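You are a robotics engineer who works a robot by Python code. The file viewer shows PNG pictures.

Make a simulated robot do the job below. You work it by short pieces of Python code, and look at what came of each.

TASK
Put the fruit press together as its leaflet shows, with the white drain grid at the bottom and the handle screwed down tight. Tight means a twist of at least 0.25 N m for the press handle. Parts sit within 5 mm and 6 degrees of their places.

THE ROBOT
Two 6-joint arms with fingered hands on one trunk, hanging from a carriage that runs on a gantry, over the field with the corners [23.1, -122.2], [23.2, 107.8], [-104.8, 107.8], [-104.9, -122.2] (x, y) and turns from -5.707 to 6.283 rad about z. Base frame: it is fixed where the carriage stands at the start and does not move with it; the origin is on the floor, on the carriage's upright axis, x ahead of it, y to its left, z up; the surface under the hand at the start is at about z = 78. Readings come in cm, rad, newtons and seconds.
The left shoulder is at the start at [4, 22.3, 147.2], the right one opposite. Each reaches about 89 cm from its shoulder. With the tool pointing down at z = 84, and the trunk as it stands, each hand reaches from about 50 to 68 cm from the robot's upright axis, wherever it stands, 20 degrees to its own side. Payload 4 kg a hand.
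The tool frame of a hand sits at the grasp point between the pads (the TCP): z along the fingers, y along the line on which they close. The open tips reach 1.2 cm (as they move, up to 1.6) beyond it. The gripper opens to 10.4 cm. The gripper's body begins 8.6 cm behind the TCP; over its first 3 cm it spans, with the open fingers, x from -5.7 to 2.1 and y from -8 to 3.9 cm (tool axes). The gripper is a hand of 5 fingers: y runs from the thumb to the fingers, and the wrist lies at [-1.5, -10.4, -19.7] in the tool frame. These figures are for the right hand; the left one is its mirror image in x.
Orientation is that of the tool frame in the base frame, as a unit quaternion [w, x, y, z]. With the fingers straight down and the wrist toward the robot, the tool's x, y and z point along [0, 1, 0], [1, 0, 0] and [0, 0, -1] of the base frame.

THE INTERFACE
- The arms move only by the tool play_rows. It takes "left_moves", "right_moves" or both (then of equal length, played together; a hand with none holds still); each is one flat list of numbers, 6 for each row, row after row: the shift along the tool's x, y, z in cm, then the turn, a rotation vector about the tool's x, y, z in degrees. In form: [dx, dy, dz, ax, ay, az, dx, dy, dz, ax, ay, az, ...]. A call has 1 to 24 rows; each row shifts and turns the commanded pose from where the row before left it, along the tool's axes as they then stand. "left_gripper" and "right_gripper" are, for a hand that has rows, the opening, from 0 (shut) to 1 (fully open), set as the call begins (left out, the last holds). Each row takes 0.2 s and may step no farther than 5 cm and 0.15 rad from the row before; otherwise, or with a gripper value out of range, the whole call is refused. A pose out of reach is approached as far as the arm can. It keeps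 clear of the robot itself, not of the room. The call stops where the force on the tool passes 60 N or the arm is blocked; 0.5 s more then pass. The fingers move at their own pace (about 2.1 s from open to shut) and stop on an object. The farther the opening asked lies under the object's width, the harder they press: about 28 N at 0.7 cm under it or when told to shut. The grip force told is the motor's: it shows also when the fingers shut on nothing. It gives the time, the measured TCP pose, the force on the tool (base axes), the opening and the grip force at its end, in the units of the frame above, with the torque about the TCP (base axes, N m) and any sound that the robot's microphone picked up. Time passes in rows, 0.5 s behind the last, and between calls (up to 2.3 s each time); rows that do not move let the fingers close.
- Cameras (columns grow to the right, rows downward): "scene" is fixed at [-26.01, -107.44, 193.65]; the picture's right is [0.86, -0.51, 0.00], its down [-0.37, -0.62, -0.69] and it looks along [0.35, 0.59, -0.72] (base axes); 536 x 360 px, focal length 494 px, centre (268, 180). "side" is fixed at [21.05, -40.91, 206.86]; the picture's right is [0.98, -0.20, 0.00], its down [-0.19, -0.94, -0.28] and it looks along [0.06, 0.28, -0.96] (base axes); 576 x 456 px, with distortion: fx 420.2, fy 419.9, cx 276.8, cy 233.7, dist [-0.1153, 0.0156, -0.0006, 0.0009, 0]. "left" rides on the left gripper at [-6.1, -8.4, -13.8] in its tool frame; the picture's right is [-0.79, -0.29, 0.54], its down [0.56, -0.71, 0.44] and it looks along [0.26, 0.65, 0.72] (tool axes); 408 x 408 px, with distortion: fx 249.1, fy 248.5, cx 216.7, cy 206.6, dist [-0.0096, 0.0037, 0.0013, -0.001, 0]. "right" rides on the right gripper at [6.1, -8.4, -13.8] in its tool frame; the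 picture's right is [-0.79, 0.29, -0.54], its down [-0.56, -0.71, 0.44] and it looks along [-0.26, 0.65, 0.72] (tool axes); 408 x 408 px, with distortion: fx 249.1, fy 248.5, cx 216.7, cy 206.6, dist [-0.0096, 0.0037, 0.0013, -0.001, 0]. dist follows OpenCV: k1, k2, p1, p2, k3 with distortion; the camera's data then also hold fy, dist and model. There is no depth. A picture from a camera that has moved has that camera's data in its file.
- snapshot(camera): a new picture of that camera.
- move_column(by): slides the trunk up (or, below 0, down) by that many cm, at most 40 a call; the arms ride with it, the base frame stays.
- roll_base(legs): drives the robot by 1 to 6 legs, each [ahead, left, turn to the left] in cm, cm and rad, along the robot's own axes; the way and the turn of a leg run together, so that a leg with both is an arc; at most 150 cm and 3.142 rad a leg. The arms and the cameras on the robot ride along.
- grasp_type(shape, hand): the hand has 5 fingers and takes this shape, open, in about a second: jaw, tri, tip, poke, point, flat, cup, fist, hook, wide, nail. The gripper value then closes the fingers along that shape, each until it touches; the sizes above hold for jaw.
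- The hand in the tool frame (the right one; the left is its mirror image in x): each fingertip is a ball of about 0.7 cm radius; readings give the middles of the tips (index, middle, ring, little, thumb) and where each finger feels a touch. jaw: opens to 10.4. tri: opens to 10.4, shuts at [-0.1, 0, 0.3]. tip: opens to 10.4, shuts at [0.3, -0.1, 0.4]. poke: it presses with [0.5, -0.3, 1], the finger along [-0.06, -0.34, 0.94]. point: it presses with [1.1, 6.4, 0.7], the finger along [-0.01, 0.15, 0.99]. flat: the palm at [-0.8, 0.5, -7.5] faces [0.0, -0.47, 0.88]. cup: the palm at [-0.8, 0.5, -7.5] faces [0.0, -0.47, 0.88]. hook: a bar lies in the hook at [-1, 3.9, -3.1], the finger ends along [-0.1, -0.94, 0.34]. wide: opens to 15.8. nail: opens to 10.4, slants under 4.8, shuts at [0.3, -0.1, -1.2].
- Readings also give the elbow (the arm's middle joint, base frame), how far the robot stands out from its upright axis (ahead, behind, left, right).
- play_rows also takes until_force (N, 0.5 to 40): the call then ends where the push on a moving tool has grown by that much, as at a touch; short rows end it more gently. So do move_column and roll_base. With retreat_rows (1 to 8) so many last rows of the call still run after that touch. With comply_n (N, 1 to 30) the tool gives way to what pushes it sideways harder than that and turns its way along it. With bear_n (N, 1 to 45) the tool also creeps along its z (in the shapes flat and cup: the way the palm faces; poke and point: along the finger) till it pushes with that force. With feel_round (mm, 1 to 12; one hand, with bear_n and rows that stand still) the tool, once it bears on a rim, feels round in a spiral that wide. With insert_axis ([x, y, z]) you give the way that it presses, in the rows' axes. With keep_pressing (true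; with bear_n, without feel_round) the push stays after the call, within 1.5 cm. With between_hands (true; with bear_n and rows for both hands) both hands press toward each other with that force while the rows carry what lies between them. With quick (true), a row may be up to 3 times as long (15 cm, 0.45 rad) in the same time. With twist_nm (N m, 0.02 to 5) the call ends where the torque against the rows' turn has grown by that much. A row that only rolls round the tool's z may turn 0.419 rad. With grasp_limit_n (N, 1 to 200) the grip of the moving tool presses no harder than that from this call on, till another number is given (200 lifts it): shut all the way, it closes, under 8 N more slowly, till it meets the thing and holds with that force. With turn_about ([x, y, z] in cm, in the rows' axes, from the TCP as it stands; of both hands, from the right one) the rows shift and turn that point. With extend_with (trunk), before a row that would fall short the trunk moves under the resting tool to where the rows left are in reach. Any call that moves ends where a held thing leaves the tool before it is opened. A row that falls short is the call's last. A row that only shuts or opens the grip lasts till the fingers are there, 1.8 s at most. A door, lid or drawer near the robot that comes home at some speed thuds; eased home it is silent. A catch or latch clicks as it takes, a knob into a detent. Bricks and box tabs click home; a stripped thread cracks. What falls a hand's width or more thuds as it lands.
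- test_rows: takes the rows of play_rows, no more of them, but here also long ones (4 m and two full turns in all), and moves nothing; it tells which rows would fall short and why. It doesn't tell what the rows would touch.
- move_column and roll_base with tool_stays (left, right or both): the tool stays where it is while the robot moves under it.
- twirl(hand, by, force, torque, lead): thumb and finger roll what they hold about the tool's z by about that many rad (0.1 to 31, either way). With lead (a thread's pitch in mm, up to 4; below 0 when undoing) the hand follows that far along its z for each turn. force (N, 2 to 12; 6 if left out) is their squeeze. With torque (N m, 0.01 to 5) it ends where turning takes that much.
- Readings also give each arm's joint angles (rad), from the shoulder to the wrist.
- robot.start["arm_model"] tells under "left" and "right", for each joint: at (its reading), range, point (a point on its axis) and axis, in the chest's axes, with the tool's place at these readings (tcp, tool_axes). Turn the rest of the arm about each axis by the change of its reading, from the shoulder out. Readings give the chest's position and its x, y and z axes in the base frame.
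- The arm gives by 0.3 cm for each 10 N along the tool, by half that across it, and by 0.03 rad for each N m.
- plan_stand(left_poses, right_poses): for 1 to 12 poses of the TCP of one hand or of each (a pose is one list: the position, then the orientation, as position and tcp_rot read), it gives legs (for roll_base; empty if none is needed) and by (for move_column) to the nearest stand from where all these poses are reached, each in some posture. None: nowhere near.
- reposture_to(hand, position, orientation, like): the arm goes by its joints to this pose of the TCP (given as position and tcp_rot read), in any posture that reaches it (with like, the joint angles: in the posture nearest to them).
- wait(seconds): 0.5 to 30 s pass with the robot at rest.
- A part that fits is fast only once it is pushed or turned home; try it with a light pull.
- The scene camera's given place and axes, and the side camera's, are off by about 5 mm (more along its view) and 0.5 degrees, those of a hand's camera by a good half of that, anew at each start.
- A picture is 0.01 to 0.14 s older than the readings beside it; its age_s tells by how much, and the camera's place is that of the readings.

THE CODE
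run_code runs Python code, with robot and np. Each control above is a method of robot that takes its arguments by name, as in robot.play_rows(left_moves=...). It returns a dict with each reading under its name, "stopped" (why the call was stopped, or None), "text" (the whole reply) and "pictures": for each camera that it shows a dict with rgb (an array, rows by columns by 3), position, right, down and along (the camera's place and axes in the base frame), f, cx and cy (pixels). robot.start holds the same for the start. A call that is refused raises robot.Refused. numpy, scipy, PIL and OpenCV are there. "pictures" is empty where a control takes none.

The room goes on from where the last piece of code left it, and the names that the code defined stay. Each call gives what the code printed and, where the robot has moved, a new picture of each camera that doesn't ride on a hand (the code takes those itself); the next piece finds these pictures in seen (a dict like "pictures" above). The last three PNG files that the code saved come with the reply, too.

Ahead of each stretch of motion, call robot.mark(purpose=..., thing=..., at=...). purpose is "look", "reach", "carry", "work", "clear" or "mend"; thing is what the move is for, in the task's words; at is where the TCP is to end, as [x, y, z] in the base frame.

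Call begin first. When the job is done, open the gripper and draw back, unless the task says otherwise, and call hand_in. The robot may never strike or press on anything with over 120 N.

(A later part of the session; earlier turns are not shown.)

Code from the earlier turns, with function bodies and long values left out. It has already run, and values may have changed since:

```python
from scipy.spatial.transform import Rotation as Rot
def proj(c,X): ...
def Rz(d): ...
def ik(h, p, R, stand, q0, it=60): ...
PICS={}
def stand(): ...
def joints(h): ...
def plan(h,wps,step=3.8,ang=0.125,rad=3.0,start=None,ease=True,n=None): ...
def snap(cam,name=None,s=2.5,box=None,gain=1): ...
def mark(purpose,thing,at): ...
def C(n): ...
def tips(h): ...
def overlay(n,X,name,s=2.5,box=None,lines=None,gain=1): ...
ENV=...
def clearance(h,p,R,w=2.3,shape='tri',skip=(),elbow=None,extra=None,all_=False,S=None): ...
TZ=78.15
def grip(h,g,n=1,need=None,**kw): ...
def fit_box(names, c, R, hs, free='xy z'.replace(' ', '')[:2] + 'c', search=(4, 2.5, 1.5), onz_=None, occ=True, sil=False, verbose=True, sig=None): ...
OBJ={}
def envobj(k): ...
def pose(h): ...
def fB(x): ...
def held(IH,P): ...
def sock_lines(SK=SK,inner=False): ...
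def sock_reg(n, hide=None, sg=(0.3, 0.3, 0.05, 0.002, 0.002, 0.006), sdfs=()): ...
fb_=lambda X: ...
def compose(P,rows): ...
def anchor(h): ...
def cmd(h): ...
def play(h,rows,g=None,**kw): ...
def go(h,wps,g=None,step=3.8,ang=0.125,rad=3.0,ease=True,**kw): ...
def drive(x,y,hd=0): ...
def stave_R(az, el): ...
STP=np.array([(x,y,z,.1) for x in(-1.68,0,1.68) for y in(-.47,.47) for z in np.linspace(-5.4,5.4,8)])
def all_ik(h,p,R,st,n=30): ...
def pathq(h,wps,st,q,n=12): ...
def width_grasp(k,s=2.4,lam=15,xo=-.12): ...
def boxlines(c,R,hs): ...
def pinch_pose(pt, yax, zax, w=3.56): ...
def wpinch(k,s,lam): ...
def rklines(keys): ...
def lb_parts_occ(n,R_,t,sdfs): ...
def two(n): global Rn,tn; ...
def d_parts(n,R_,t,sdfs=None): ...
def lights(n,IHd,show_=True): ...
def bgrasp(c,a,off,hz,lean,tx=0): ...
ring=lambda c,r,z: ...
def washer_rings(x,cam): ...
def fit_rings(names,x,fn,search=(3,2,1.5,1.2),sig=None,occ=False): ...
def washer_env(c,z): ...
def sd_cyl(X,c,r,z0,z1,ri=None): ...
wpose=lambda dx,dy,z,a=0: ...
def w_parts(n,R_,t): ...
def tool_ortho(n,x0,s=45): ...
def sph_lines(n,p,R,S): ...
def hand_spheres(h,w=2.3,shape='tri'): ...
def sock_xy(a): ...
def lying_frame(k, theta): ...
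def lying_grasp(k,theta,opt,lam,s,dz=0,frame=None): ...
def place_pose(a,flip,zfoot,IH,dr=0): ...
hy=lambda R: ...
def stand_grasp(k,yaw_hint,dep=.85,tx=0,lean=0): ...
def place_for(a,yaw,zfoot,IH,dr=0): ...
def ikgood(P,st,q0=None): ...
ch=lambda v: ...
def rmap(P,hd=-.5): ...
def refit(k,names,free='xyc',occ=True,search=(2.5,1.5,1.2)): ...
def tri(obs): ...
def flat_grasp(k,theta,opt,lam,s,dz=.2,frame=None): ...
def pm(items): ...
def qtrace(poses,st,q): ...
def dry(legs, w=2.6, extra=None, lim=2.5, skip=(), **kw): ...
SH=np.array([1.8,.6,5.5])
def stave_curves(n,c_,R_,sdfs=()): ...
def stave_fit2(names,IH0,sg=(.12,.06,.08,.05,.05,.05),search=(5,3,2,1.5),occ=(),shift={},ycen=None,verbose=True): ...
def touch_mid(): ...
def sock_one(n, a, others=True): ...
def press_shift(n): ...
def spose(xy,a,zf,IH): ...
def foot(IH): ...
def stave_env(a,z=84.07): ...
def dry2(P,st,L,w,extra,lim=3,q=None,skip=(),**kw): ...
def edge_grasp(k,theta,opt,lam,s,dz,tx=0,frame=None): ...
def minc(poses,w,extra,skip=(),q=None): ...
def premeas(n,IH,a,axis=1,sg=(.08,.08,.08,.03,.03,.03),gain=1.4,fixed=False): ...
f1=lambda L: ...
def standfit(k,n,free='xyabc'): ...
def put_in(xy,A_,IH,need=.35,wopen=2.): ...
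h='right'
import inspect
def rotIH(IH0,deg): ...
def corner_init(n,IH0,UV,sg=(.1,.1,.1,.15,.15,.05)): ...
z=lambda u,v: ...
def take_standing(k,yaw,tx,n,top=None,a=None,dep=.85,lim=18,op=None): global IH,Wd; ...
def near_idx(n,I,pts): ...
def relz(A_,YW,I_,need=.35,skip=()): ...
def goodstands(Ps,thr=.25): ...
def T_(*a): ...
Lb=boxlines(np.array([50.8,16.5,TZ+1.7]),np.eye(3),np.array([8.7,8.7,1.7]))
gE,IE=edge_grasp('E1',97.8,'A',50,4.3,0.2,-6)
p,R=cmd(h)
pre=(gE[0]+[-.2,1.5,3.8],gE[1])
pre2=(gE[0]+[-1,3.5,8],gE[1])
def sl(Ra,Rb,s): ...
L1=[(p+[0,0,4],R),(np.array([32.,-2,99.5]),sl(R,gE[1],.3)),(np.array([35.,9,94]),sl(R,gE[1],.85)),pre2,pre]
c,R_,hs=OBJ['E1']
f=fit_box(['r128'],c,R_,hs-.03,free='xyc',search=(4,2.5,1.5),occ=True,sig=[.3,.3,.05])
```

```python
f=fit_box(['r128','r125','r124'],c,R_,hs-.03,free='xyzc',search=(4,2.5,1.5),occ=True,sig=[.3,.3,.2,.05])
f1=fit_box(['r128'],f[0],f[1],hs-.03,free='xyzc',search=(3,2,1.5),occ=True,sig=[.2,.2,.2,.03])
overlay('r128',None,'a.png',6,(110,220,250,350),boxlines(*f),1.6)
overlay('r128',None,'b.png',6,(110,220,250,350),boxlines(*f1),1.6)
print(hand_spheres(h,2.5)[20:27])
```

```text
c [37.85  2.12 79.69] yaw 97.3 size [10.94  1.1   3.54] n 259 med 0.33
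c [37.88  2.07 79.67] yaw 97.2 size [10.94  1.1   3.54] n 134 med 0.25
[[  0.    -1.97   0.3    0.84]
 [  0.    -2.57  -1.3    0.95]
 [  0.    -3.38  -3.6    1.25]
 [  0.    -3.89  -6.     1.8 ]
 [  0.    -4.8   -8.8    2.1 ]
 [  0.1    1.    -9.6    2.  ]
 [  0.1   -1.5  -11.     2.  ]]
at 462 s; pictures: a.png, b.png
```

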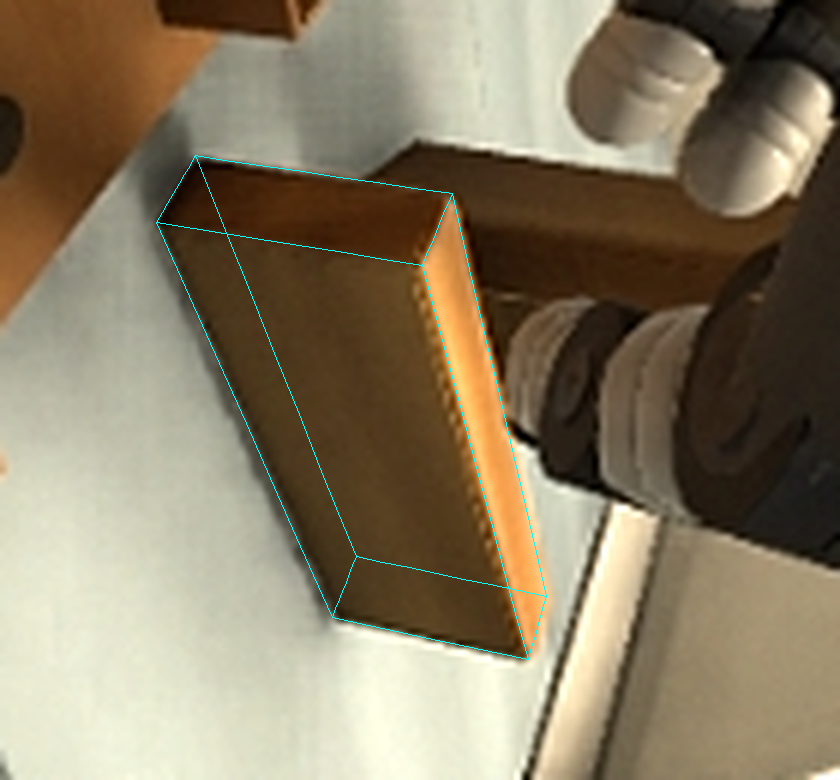

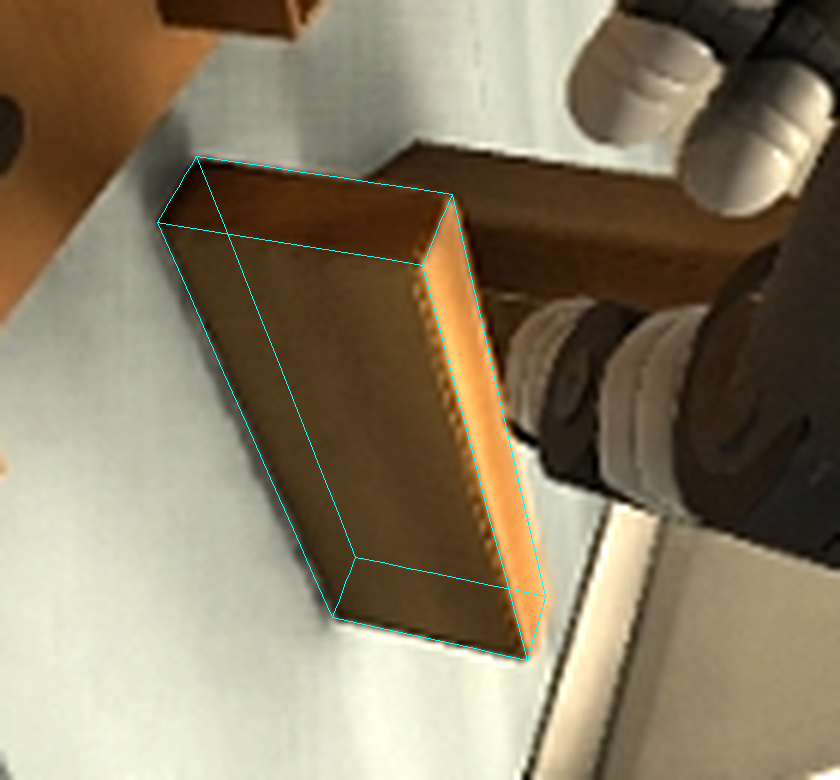

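```python
OBJ['E1']=(np.array([37.8,2.17,79.8]),Rz(97.3),hs);envobj('E1')
gE,IE=edge_grasp('E1',97.3,'A',50,4.3,0.25,-6)
S=hand_spheres(h,2.5);print(S[27:]);X=gE[0]+S[:,:3]@gE[1].T
print([(i,X[i].round(1).tolist(),S[i,3]) for i in range(27,len(S)) if X[i,2]-S[i,3]<85])
print('cam',gE[0]+gE[1]@[6.1,-8.4,-13.8])
print(clearance(h,*gE,w=2.5,all_=2.5))
print(ENV['rackW'](np.array([[30.5,20,82.],[31,18,82]])))
```

```text
[[  0.1  -4.  -12.    2. ]
 [  0.1  -6.  -12.5   2. ]
 [ -1.8   1.   -9.6   2. ]
 [ -1.8  -1.5 -11.    2. ]
 [ -1.8  -4.  -12.    2. ]
 [ -1.8  -6.  -12.5   2. ]
 [ -3.7   1.   -9.6   2. ]
 [ -3.7  -1.5 -11.    2. ]
 [ -3.7  -4.  -12.    2. ]
 [ -3.7  -6.  -12.5   2. ]
 [ -1.5  -7.1 -15.3   4. ]
 [ -1.5 -10.4 -19.7   5. ]
 [  6.1  -8.8 -14.3   2. ]
 [  3.   -8.5 -15.    1.5]]
[(39, [25.3, 19.5, 84.1], np.float64(2.0))]
cam [25.79 19.17 83.84]
{'table': (0.65, 0), 'Sd': (1.4, 4), 'E1': (0.47, 20), 'rack': (0.88, 1), 'rackW': (1.91, 23), 'rackE': (1.93, 2), 'scrap': (0.29, 2)}
[1.65 1.65]
at 462 s; pictures: none, as the robot has not moved
```

```python
r=go(h,[(gE[0]+[-.1,.6,2.2],gE[1]),gE],g=.25,step=1.0,rad=1,until_force=4)
c_,Rs_=lying_frame('E1',97.3);print(((tips(h)[[0,1,4]]-c_)@Rs_).round(2).tolist())
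if not r['stopped']:
    r=grip(h,0,3,need=10,grasp_limit_n=20);print(((tips(h)[[0,1,4]]-c_)@Rs_).round(2).tolist())
    p,R=pose(h);IH=(R.T@Rs_,R.T@(c_-p));ENV.pop('E1',None)
    snap('right','r129');IH,Wd,Ls=stave_fit2(['r129'],IH,sg=(.15,.15,.15,.03,.03,.05),ycen=(1,touch_mid()));overlay('r129',None,'a.png',2.5,None,Ls,1.4)
```

```text
n 6 err 0.01 margin 0.47 maxstep 0.10 min|q5| 0.40 elbow 0.77 q [ 0.2   0.12  0.    0.77 -1.58 -0.4   0.92]
right t 464.2 p [37.15  6.69 80.24] z [ 0.21 -0.74 -0.64] yaw 12.2 F [-0.5, -0.2, -0.1] T [0.0, -0.02, 0.0] w 2.49 g 0.0 stop 
   meas-cmd [-0.1  -0.07 -0.02] [-0.01 -0.2   0.29]
[[-0.17, 1.91, 4.86], [1.13, 1.98, 3.78], [0.12, -2.07, 4.1]]
right t 465.9 p [37.14  6.7  80.23] z [ 0.21 -0.74 -0.64] yaw 12.2 F [0.5, -0.2, 0.2] T [0.04, 0.01, -0.02] w 0.69 g 19.7 stop 
    right_touch: [[0.66, 0.6, 0.37], [-1.04, 0.48, 0.35], -, -, [-0.05, -0.7, 0.33]]
   meas-cmd [-0.08 -0.05 -0.02] [ 0.08 -0.13  0.2 ]
[[-0.19, 1.04, 4.77], [1.09, 0.93, 3.74], [0.14, -1.13, 4.32]]
in hand dx [ 0.13 -0.06 -0.15] deg [-1.52  0.16  1.29] | axis [-0.13  0.99  0.01] foot [38.46 -3.09 79.74] +- [0.04 0.06 0.04] yaw -163.8 n 109
at 466 s; pictures: scene, side, r129.png, a.png
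```

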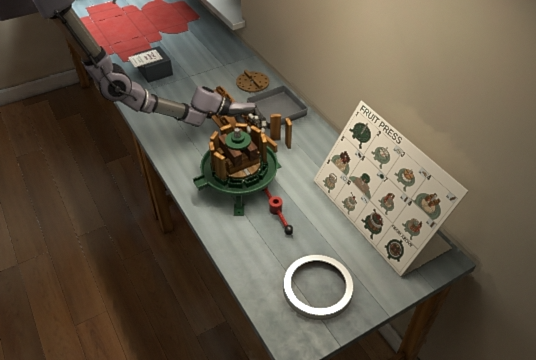

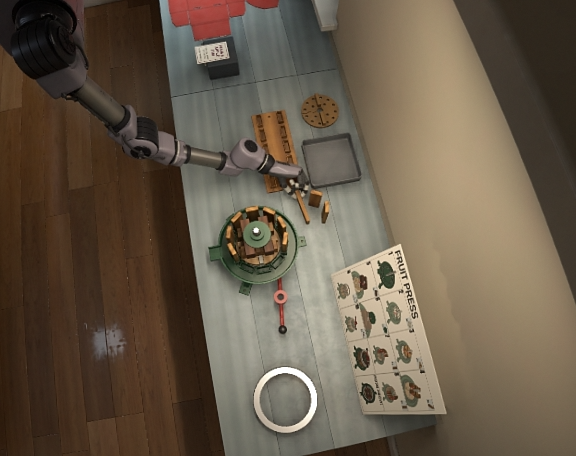

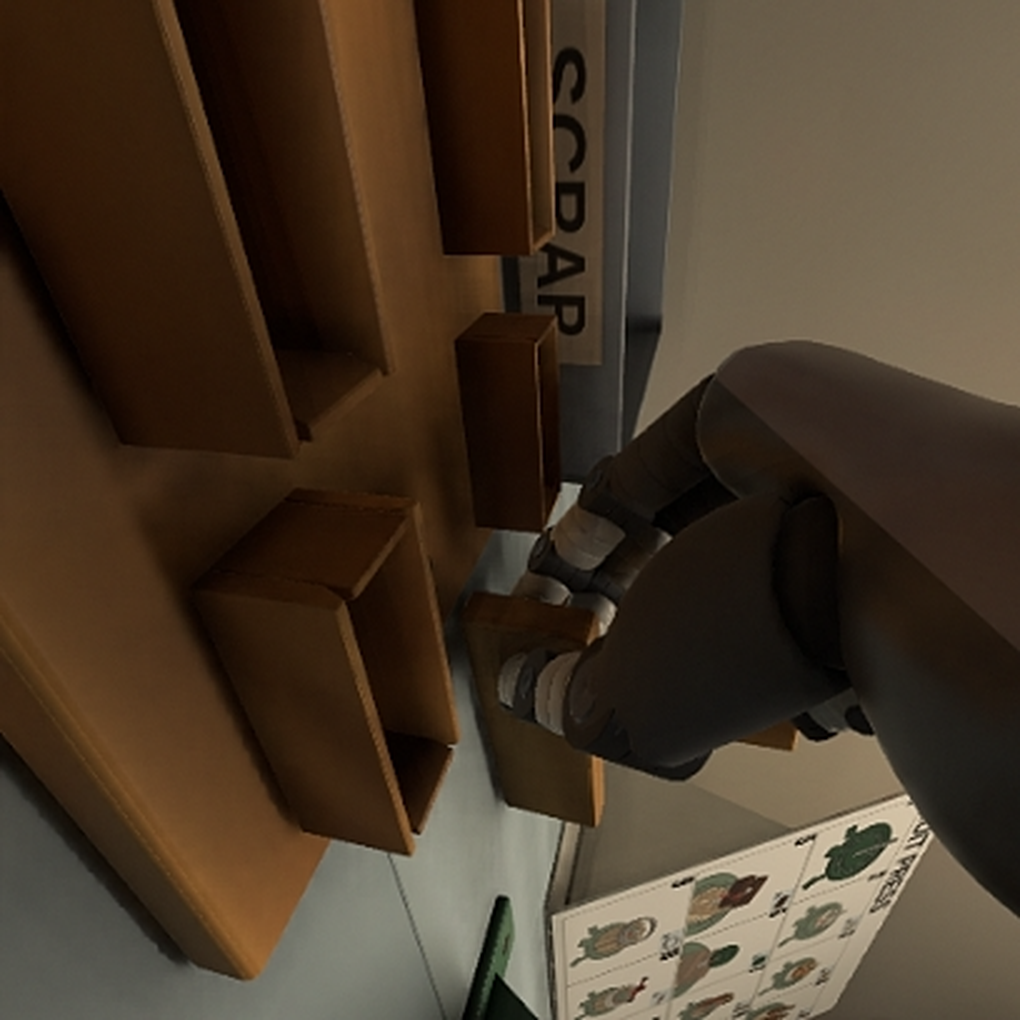

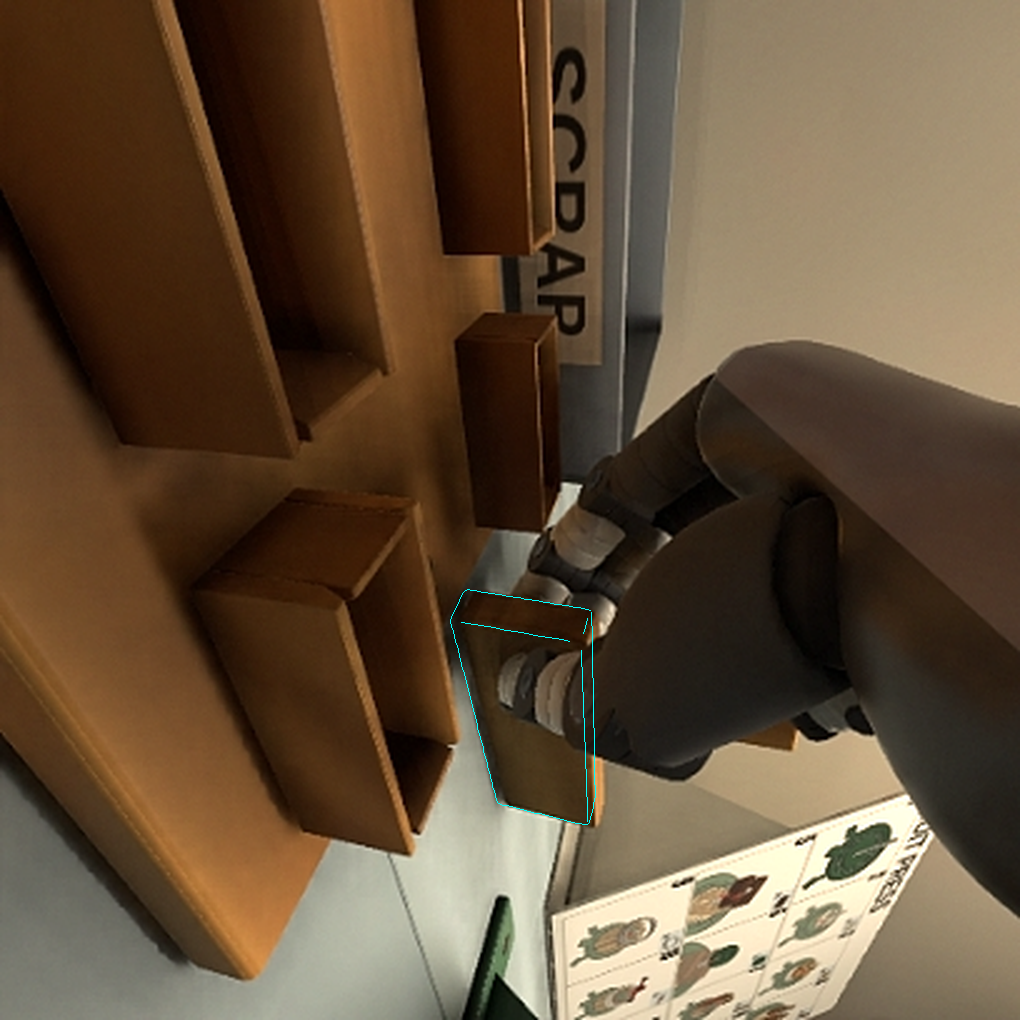

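```python
p,R=pose(h);IH=(R.T@Rs_,R.T@(c_-p))
A_,YW=270,-90
p,R=cmd(h);ex=held(IH,STP)
P1=place_for(A_,YW,89.5,IH,dr=3.);P2=place_for(A_,YW,87.3,IH,dr=.2)
print(P1[0],P2[0],hy(P2[1]),np.degrees(Rot.from_matrix(R.T@P2[1]).magnitude()))
L1=[(p+[-.2,.3,4],R),(p+[-.5,0,13],sl(R,P1[1],.08)),(np.array([36.5,-1,102.5]),sl(R,P1[1],.35)),(np.array([34,-13,104.]),sl(R,P1[1],.7)),(np.array([27,-20,102.]),sl(R,P1[1],.93)),P1,P2]
dry([L1],w=.6,extra=ex,lim=3,step=2,ang=.07)
rows,poses=plan(h,L1,start=cmd(h),rad=2,step=3.5,ang=.125);q=joints(h)
for P in poses:
    q,e,m,el=ik(h,*P,stand(),q);print(P[0].round(1),q.round(2),(P[1]@IH[0])[:,2].round(2))
```

```text
[ 21.16 -19.09  99.57] [ 21.16 -16.29  97.37] -94.06664365134267 124.29562858701037
39 rows clear {'table': (0.97, 'sph56', 'row0'), 'Sd': (1.68, 'sph85', 'row0'), 'rack': (1.72, 'sph56', 'row0'), 'rackW': (2.99, 'sph23', 'row0'), 'rackE': (1.92, 'sph1', 'row0'), 'scrap': (1.16, 'sph2', 'row0'), 'sockets': (1.0, 'sph41', 'row38'), 'plateA': (1.01, 'sph57', 'row38'), 'rim': (2.97, 'sph49', 'row37'), 'rib': (1.32, 'sph57', 'row38'), 'plateB': (1.13, 'sph57', 'row38'), 'DE': (2.3, 'sph43', 'row38'), 'DW': (2.23, 'sph20', 'row38'), 'washer': (2.55, 'sph21', 'row38')}
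   e 0.00 margin 0.36 q1 0.06..1.01 q3 0.84..1.68 q5 -1.00..-0.41 dj 0.19
[37.1  6.9 82.1] [ 0.16  0.1   0.    0.88 -1.41 -0.42  0.72] [-0.12  0.99 -0.  ]
[37.   7.  85.5] [ 0.11  0.08  0.    1.07 -1.16 -0.48  0.45] [-0.11  0.99  0.01]
[36.9  6.9 88.9] [ 0.09  0.07  0.    1.24 -0.99 -0.56  0.3 ] [-0.07  1.    0.05]
[36.7  6.7 92.3] [ 0.07  0.06  0.    1.38 -0.87 -0.65  0.2 ] [-0.03  1.    0.09]
[36.7  5.4 94.9] [ 0.07  0.09  0.    1.46 -0.8  -0.71  0.24] [0.03 0.99 0.16]
[36.6  3.8 96.8] [ 0.07  0.13  0.    1.52 -0.74 -0.77  0.32] [0.09 0.97 0.23]
[36.6  2.2 98.7] [ 0.07  0.18  0.    1.57 -0.69 -0.82  0.4 ] [0.14 0.94 0.31]
[ 36.5   0.6 100.6] [ 0.08  0.23  0.    1.61 -0.63 -0.88  0.5 ] [0.19 0.9  0.39]
[ 36.4  -1.1 102.3] [ 0.09  0.28  0.    1.64 -0.58 -0.93  0.6 ] [0.22 0.86 0.46]
[ 36.1  -3.  102.7] [ 0.08  0.34  0.    1.65 -0.55 -0.95  0.74] [0.25 0.8  0.54]
[ 35.7  -4.9 103. ] [ 0.06  0.39  0.    1.64 -0.52 -0.97  0.89] [0.27 0.74 0.61]
[ 35.3  -6.8 103.2] [ 0.05  0.45  0.    1.63 -0.48 -0.98  1.03] [0.28 0.68 0.68]
[ 34.9  -8.7 103.5] [ 0.04  0.51  0.    1.62 -0.44 -0.99  1.17] [0.28 0.6  0.75]
[ 34.5 -10.6 103.7] [ 0.03  0.56  0.    1.61 -0.39 -0.99  1.31] [0.27 0.53 0.81]
[ 34.  -12.5 103.9] [ 0.01  0.62  0.    1.6  -0.35 -1.    1.45] [0.25 0.45 0.86]
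[ 32.7 -14.3 103.6] [-0.04  0.68  0.    1.6  -0.3  -0.99  1.62] [0.23 0.36 0.9 ]
[ 31.  -16.  103.1] [-0.11  0.75  0.    1.6  -0.26 -0.98  1.8 ] [0.19 0.28 0.94]
[ 29.3 -17.7 102.7] [-0.19  0.82  0.    1.6  -0.22 -0.96  1.99] [0.15 0.2  0.97]
[ 27.5 -19.4 102.1] [-0.27  0.89  0.    1.6  -0.18 -0.93  2.19] [0.09 0.12 0.99]
[ 24.6 -19.6 101. ] [-0.42  0.97  0.    1.64 -0.18 -0.91  2.44] [0.05 0.05 1.  ]
[ 21.7 -18.8  99.5] [-0.56  1.01  0.    1.67 -0.23 -0.91  2.65] [0.01 0.01 1.  ]
[ 21.2 -17.1  98. ] [-0.53  0.92  0.    1.68 -0.29 -0.92  2.62] [ 0. -0.  1.]
[ 21.2 -16.3  97.4] [-0.51  0.87  0.    1.68 -0.31 -0.93  2.59] [-0. -0.  1.]
at 466 s; pictures: none, as the robot has not moved
```

```python
mark('carry','stave',place_for(A_,YW,85.3,IH)[0])
go(h,L1,rad=2,step=3.5,ang=.125)
IHb=IH
IH,xy=premeas('r130',IH,A_,axis=1,sg=(.12,.12,.12,.05,.05,.05),fixed=True)
```

```text
n 23 err 0.01 margin 0.35 maxstep 0.27 min|q5| 0.42 elbow 0.88 q [-0.51  0.87  0.    1.68 -0.31 -0.93  2.59]
right t 470.9 p [ 21.32 -16.38  97.45] z [ 0.64 -0.11 -0.76] yaw -93.9 F [-0.4, -0.2, -0.3] T [0.0, 0.01, -0.01] w 0.52 g 19.9 stop 
    right_touch: [[0.67, 0.69, 0.37], [-0.9, 0.48, 0.25], -, -, [0.01, -0.59, 0.3]]
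   meas-cmd [ 0.17 -0.09  0.08] [-0.39 -0.14  0.18]
in hand dx [-0.03 -0.03 -0.23] deg [-1.88 -2.38  2.4 ] | axis [0.03 0.   1.  ] foot [ 21.25 -16.43  87.53] +- [0.03 0.03 0.04] yaw 176.9 n 291
shift [-0.09 -0.11 -0.01] deg [ 0.    0.   -0.03] n 21
socket [ 21.5  -16.28] [-0.09 -0.11 -0.01] foot-socket radial, tangential [ 0.15 -0.26]
at 471 s; pictures: scene, side, r130.png, a.png
```

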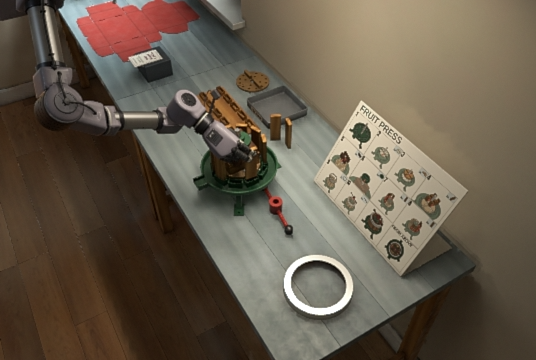

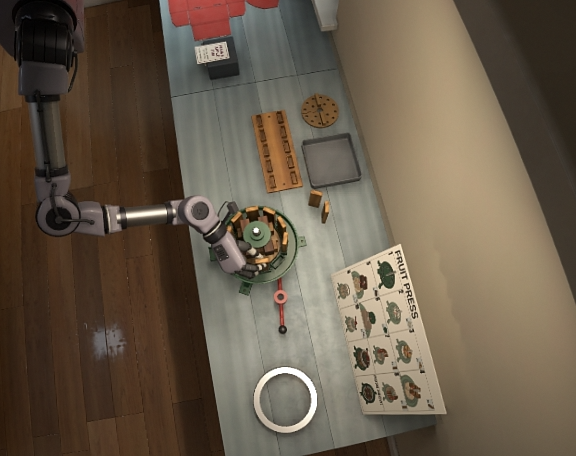

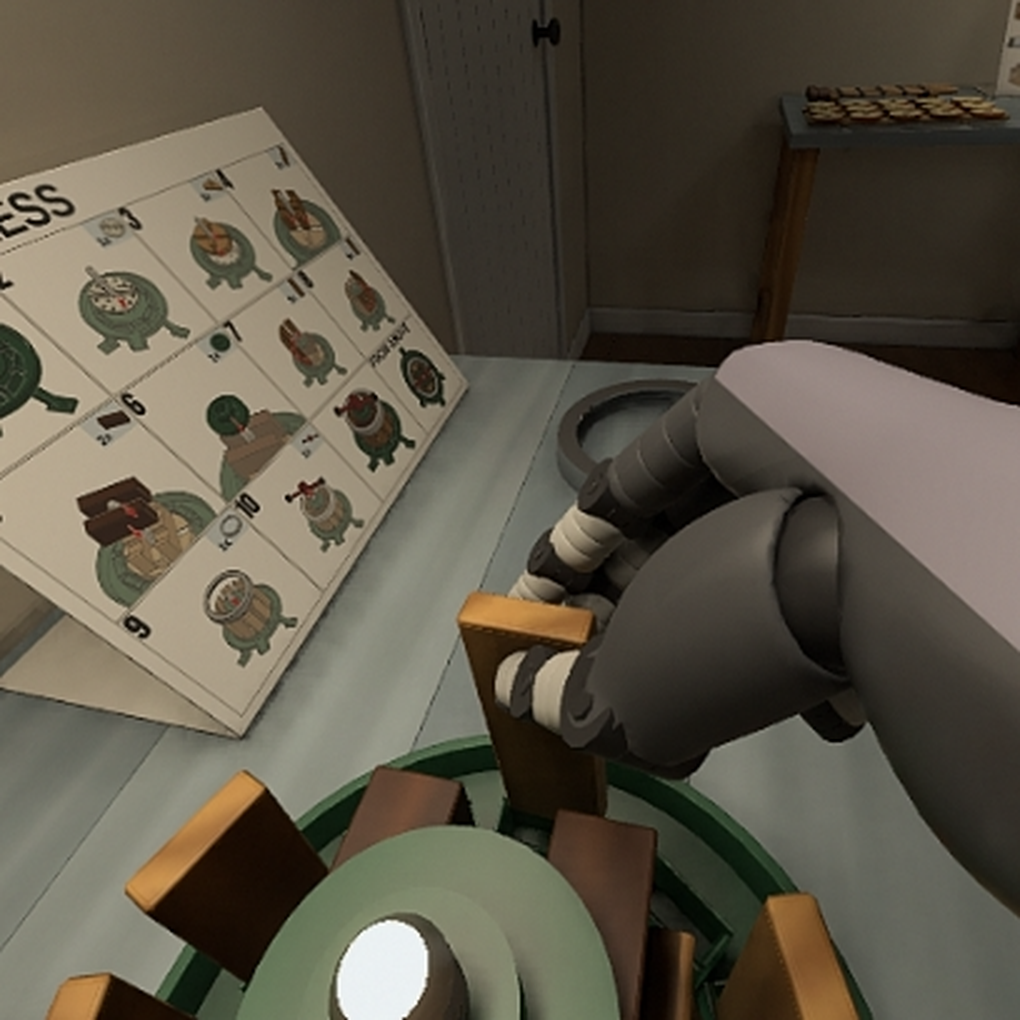

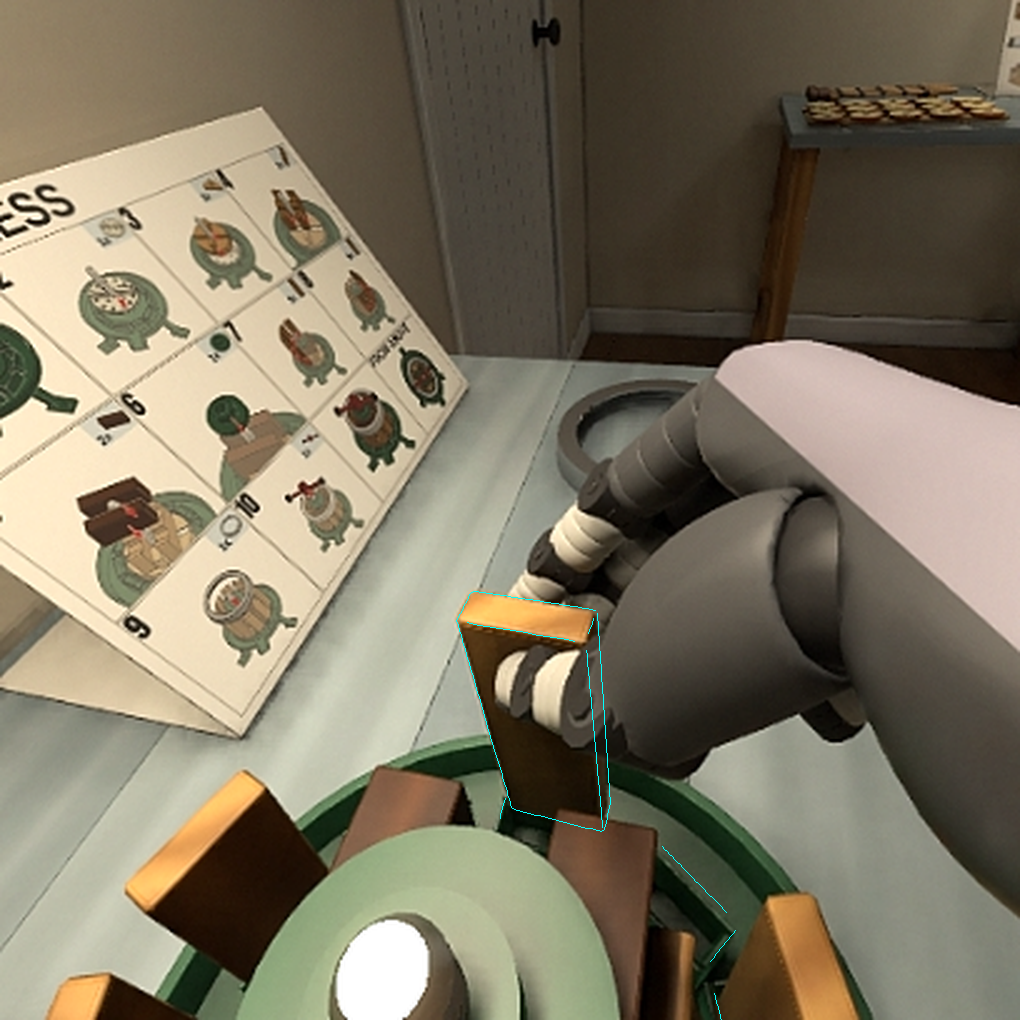

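```python
tp,tR=PICS['r130']['tp'],PICS['r130']['tR'];c_=tp+tR@IH[1];R_=tR@IH[0]
u=proj(C('SCr130'),(c_-[0,0,3])[None])[0];bx=(int(u[0])-35,int(u[1])-30,int(u[0])+35,int(u[1])+30)
overlay('SCr130',None,'b.png',13,bx,boxlines(c_,R_,SH)+sock_lines(),1.5)
overlay('SCr130',None,'c.png',13,bx,[],1.5)
overlay('r130',None,'a.png',7,(170,280,310,400),boxlines(c_,R_,SH)+sock_lines(),2.4)
```

```text
at 471 s; pictures: b.png, c.png, a.png
```

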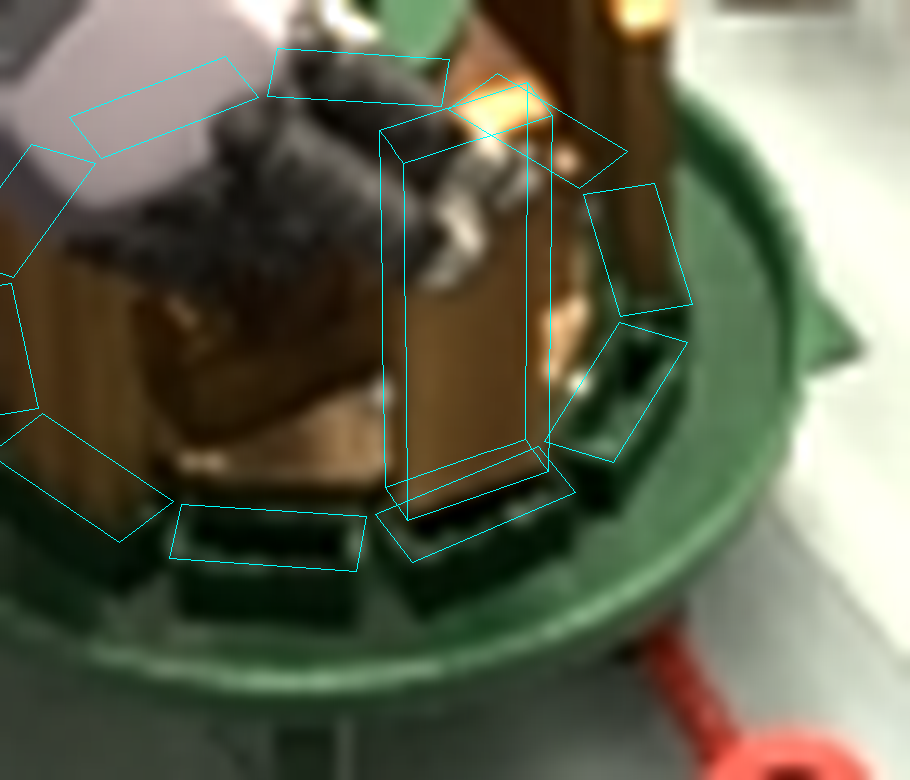

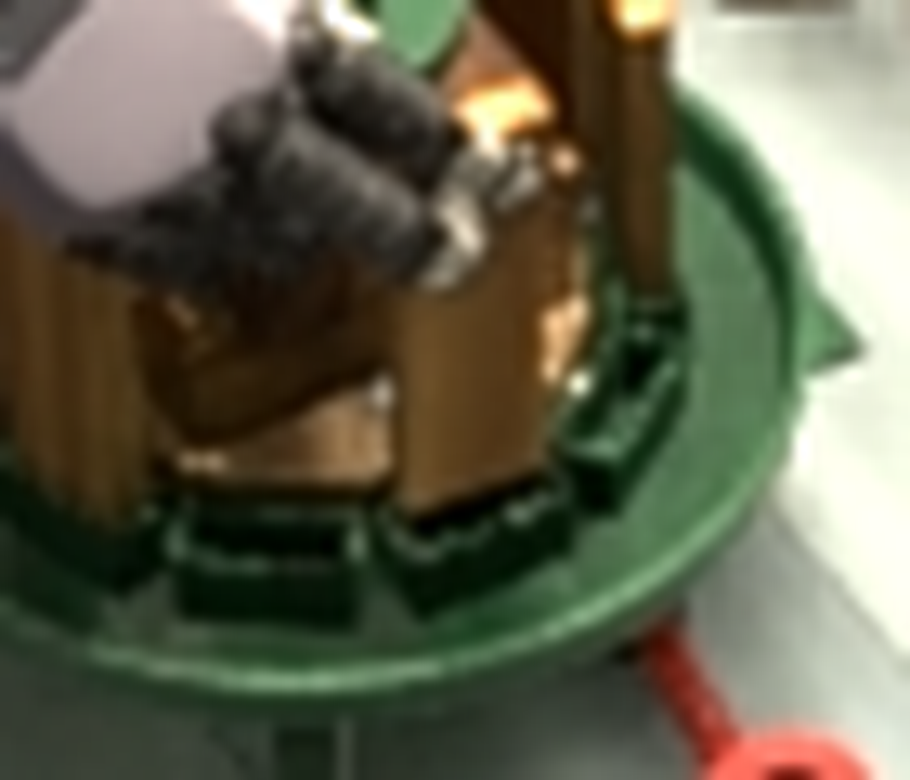

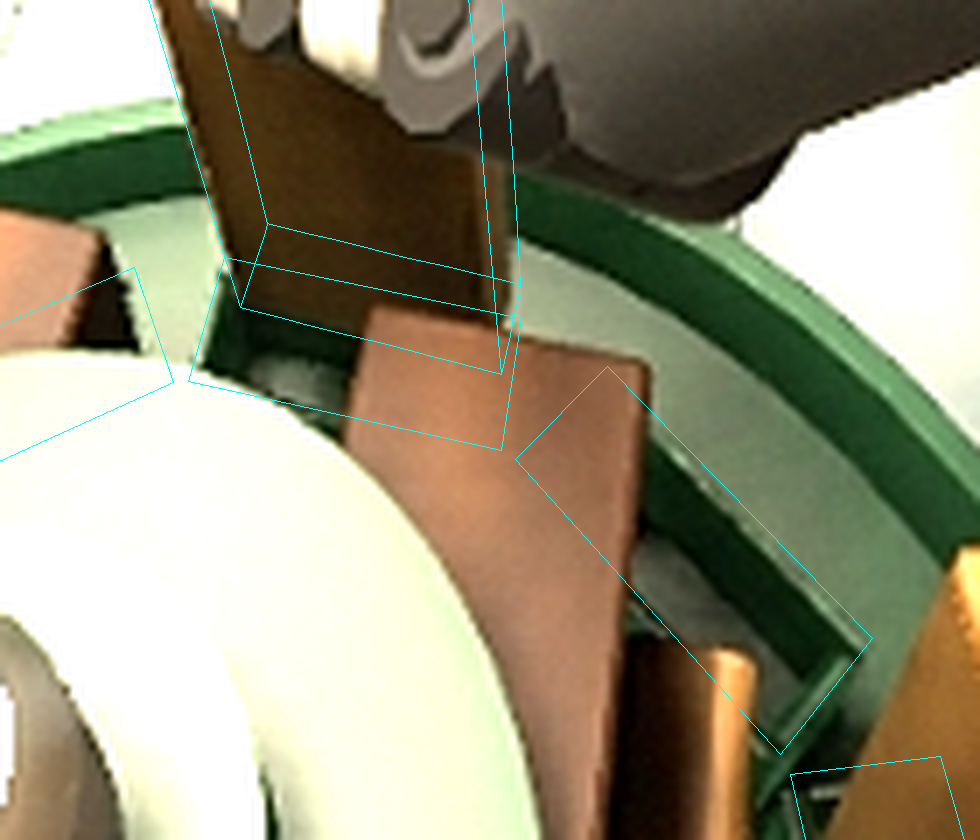

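```python
ft,r=put_in(sock_xy(A_)+[-.02,-.03],A_,IH)
snap('right','r131')
```

```text
release at foot z 85.6 clearance 0.44 {'DE': (0.92, 20), 'DW': (0.44, 21), 'washer': (0.89, 21)}
n 6 err 0.01 margin 0.35 maxstep 0.04 min|q5| 0.79 elbow 1.59 q [-0.49  0.82  0.    1.59 -0.42 -0.79  2.63]
right t 472.6 p [ 21.45 -16.1   95.47] z [ 0.67 -0.07 -0.73] yaw -90.9 F [0.0, -0.7, -0.7] T [0.02, 0.03, 0.02] w 0.53 g 19.8 stop 
    right_touch: [[0.78, 0.66, 0.41], [-1.04, 0.49, 0.28], -, -, [-0.08, -0.73, 0.23]]
   meas-cmd [ 0.14  0.08 -0.05] [ 0.31 -0.17  0.14]
foot [ 21.74 -16.07  85.55] err [0.17 0.13] yaw -179.9 [-0.   -0.01  1.  ]
at 473 s; pictures: scene, side, r131.png
```

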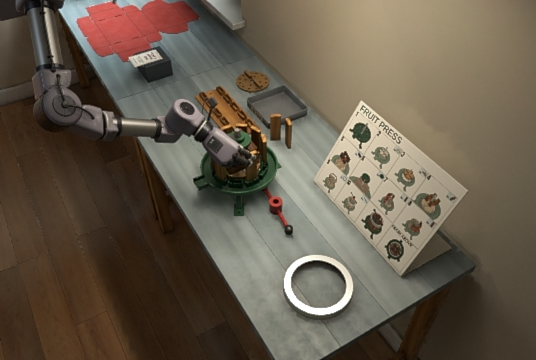

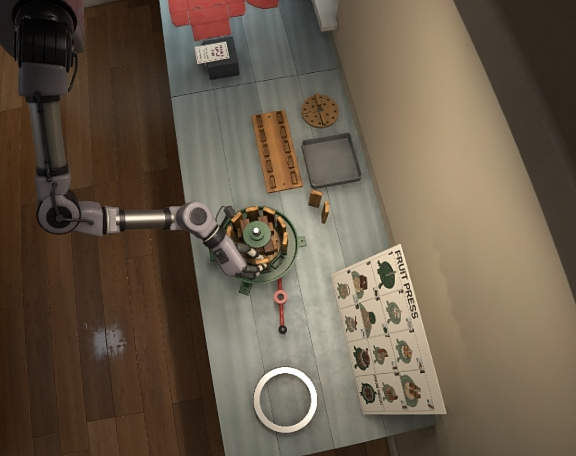

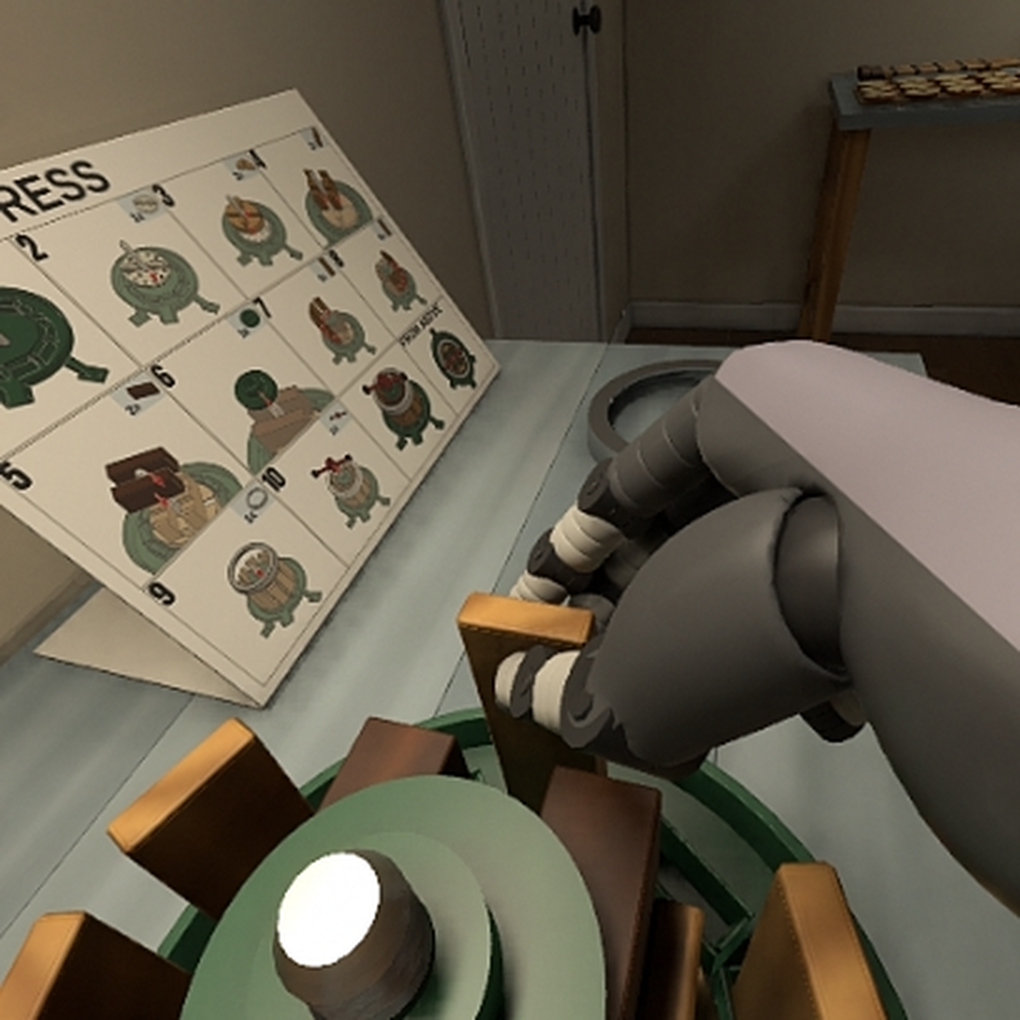

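```python
p,R=pose(h)
mark('clear','stave',p+[0,0,4])
grip(h,.185,1)
snap('right','r132')
ENV['s270']=stave_env(270)
gD,ID=stand_grasp('Sd',-114,tx=6);gS,IS=stand_grasp('Se',-8,tx=6)
Ps=[gD,(gD[0]+[0,0,11],gD[1]),place_for(234,-126,90,ID,dr=3),place_for(234,-126,85.6,ID),gS,(gS[0]+[0,0,11],gS[1]),place_for(306,-54,90,IS,dr=3),place_for(306,-54,85.6,IS)]
for s in [(x,y) for x in(-16,-13,-10,-7) for y in(47,52,57)]:
    print(s,[round(float(ikgood(P,(*s,141.15,0))[0]),2) for P in Ps])
print(clearance(h,*gD,w=2.7,skip=('Sd',),all_=3))
```

```text
right t 474.1 p [ 21.44 -16.11  95.48] z [ 0.67 -0.07 -0.73] yaw -90.9 F [-0.4, -0.1, 0.4] T [-0.01, 0.02, 0.03] w 1.92 g 0.0 stop 
   meas-cmd [ 0.09  0.04 -0.02] [ 0.21 -0.13  0.08]
(-16, 47) [-0.35, 0.22, 0.21, 0.15, 0.41, 0.68, 0.43, 0.5]
(-16, 52) [-1.0, 0.29, 0.25, 0.25, 0.14, 0.64, 0.41, 0.46]
(-16, 57) [-1.0, 0.11, 0.29, 0.36, -1.0, 0.41, 0.42, 0.45]
(-13, 47) [0.21, 0.14, -1.0, 0.2, 0.62, 0.71, 0.28, 0.39]
(-13, 52) [0.05, 0.2, -1.0, 0.31, 0.43, 0.76, 0.27, 0.34]
(-13, 57) [-1.0, 0.3, 0.07, 0.36, 0.06, 0.63, 0.3, 0.34]
(-10, 47) [0.36, 0.07, -1.0, 0.23, 0.67, 0.71, -1.0, 0.22]
(-10, 52) [0.35, 0.13, -1.0, 0.18, 0.63, 0.7, 0.01, 0.18]
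(-10, 57) [0.18, 0.21, -1.0, 0.21, 0.39, 0.64, 0.14, 0.21]
(-7, 47) [0.32, 0.01, -1.0, -1.0, 0.71, 0.71, -1.0, -1.0]
(-7, 52) [0.38, 0.06, -1.0, -1.0, 0.78, 0.61, -1.0, -1.0]
(-7, 57) [0.43, 0.13, -1.0, -1.0, 0.59, 0.55, -1.0, -0.01]
{'Se': (1.23, 0)}
at 474 s; pictures: scene, side, r132.png
```

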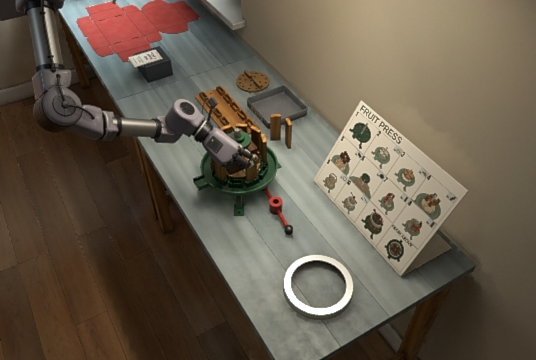

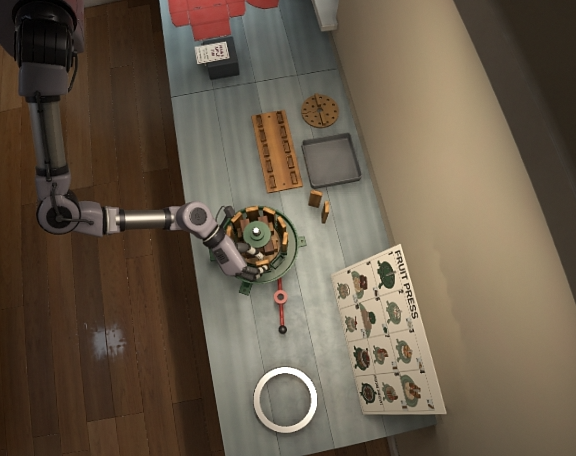

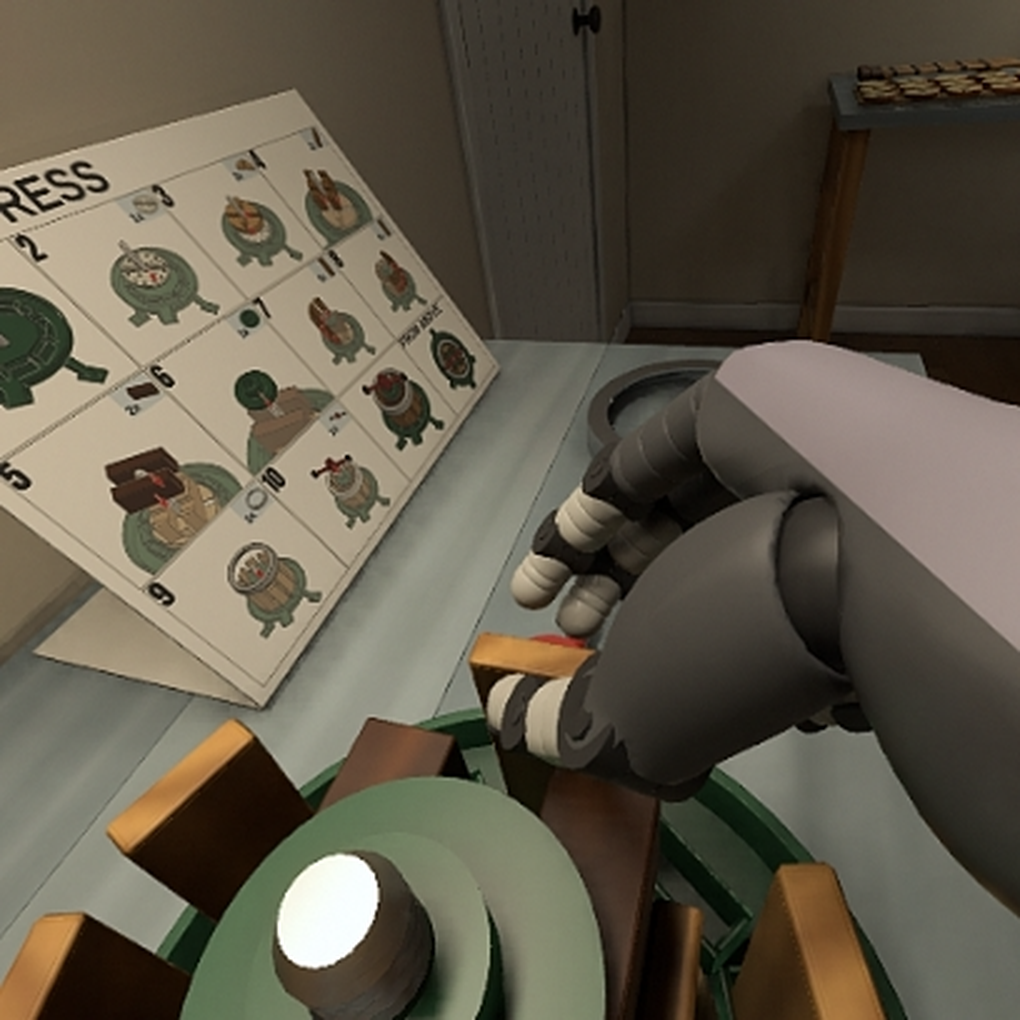

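```python
gS,IS=stand_grasp('Se',-8,tx=6);pre=(gS[0]+[0,0,3.5],gS[1])
p,R=cmd(h)
L1=[(p+[-.3,-.3,3.5],R),(np.array([27,-16,101.]),sl(R,pre[1],.25)),(np.array([38,-8,99.]),sl(R,pre[1],.75)),(pre[0]+[-.5,-.5,2],pre[1]),pre]
dry([L1,[gS]],w=2.0,lim=3,step=2,ang=.07)
print(clearance(h,*gS,w=2.7,all_=3))
```

```text
27 rows clear {'DE': (1.38, 'sph20', 'row0'), 'DW': (1.25, 'sph20', 'row0'), 'washer': (1.45, 'sph21', 'row0'), 's198': (2.88, 'sph14', 'row0'), 's270': (0.68, 'sph4', 'row0'), 'Se': (1.96, 'sph4', 'row26')}
   e 0.01 margin 0.30 q1 0.38..1.03 q3 0.90..1.70 q5 -1.09..-0.70 dj 0.17
4 rows clear {'Se': (0.2, 'sph20', 'row2'), 'Sd': (2.74, 'sph20', 'row2')}
   e 0.01 margin 0.69 q1 0.36..0.38 q3 0.72..0.87 q5 -0.99..-0.88 dj 0.07
{'Sd': (2.81, 20), 'Se': (0.55, 20)}
at 474 s; pictures: none, as the robot has not moved
```

```python
mark('reach','stave',gS[0])
go(h,L1,rad=2,step=3.6,ang=.125)
snap('right','r133');standfit('Se','r133',free='xyc')
```

```text
n 16 err 0.01 margin 0.32 maxstep 0.29 min|q5| 0.70 elbow 0.90 q [ 0.61  0.38  0.    0.9   0.37 -1.01 -0.11]
right t 477.9 p [43.98 -1.94 92.21] z [-0.1   0.01 -0.99] yaw -7.6 F [0.2, 0.0, -0.7] T [0.01, -0.01, 0.01] w 1.93 g 0.1 stop 
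   meas-cmd [ 0.   -0.09  0.04] [-0.11  0.05  0.21]
Se [43.85 -1.93 83.65] 82.2 -> c [43.86 -1.98 83.65] yaw 78.7 size [ 3.52  1.11 10.94] n 115 med 0.37
top [43.86 -1.98 89.15] [0. 0. 1.]
at 478 s; pictures: scene, side, r133.png, a.png
```

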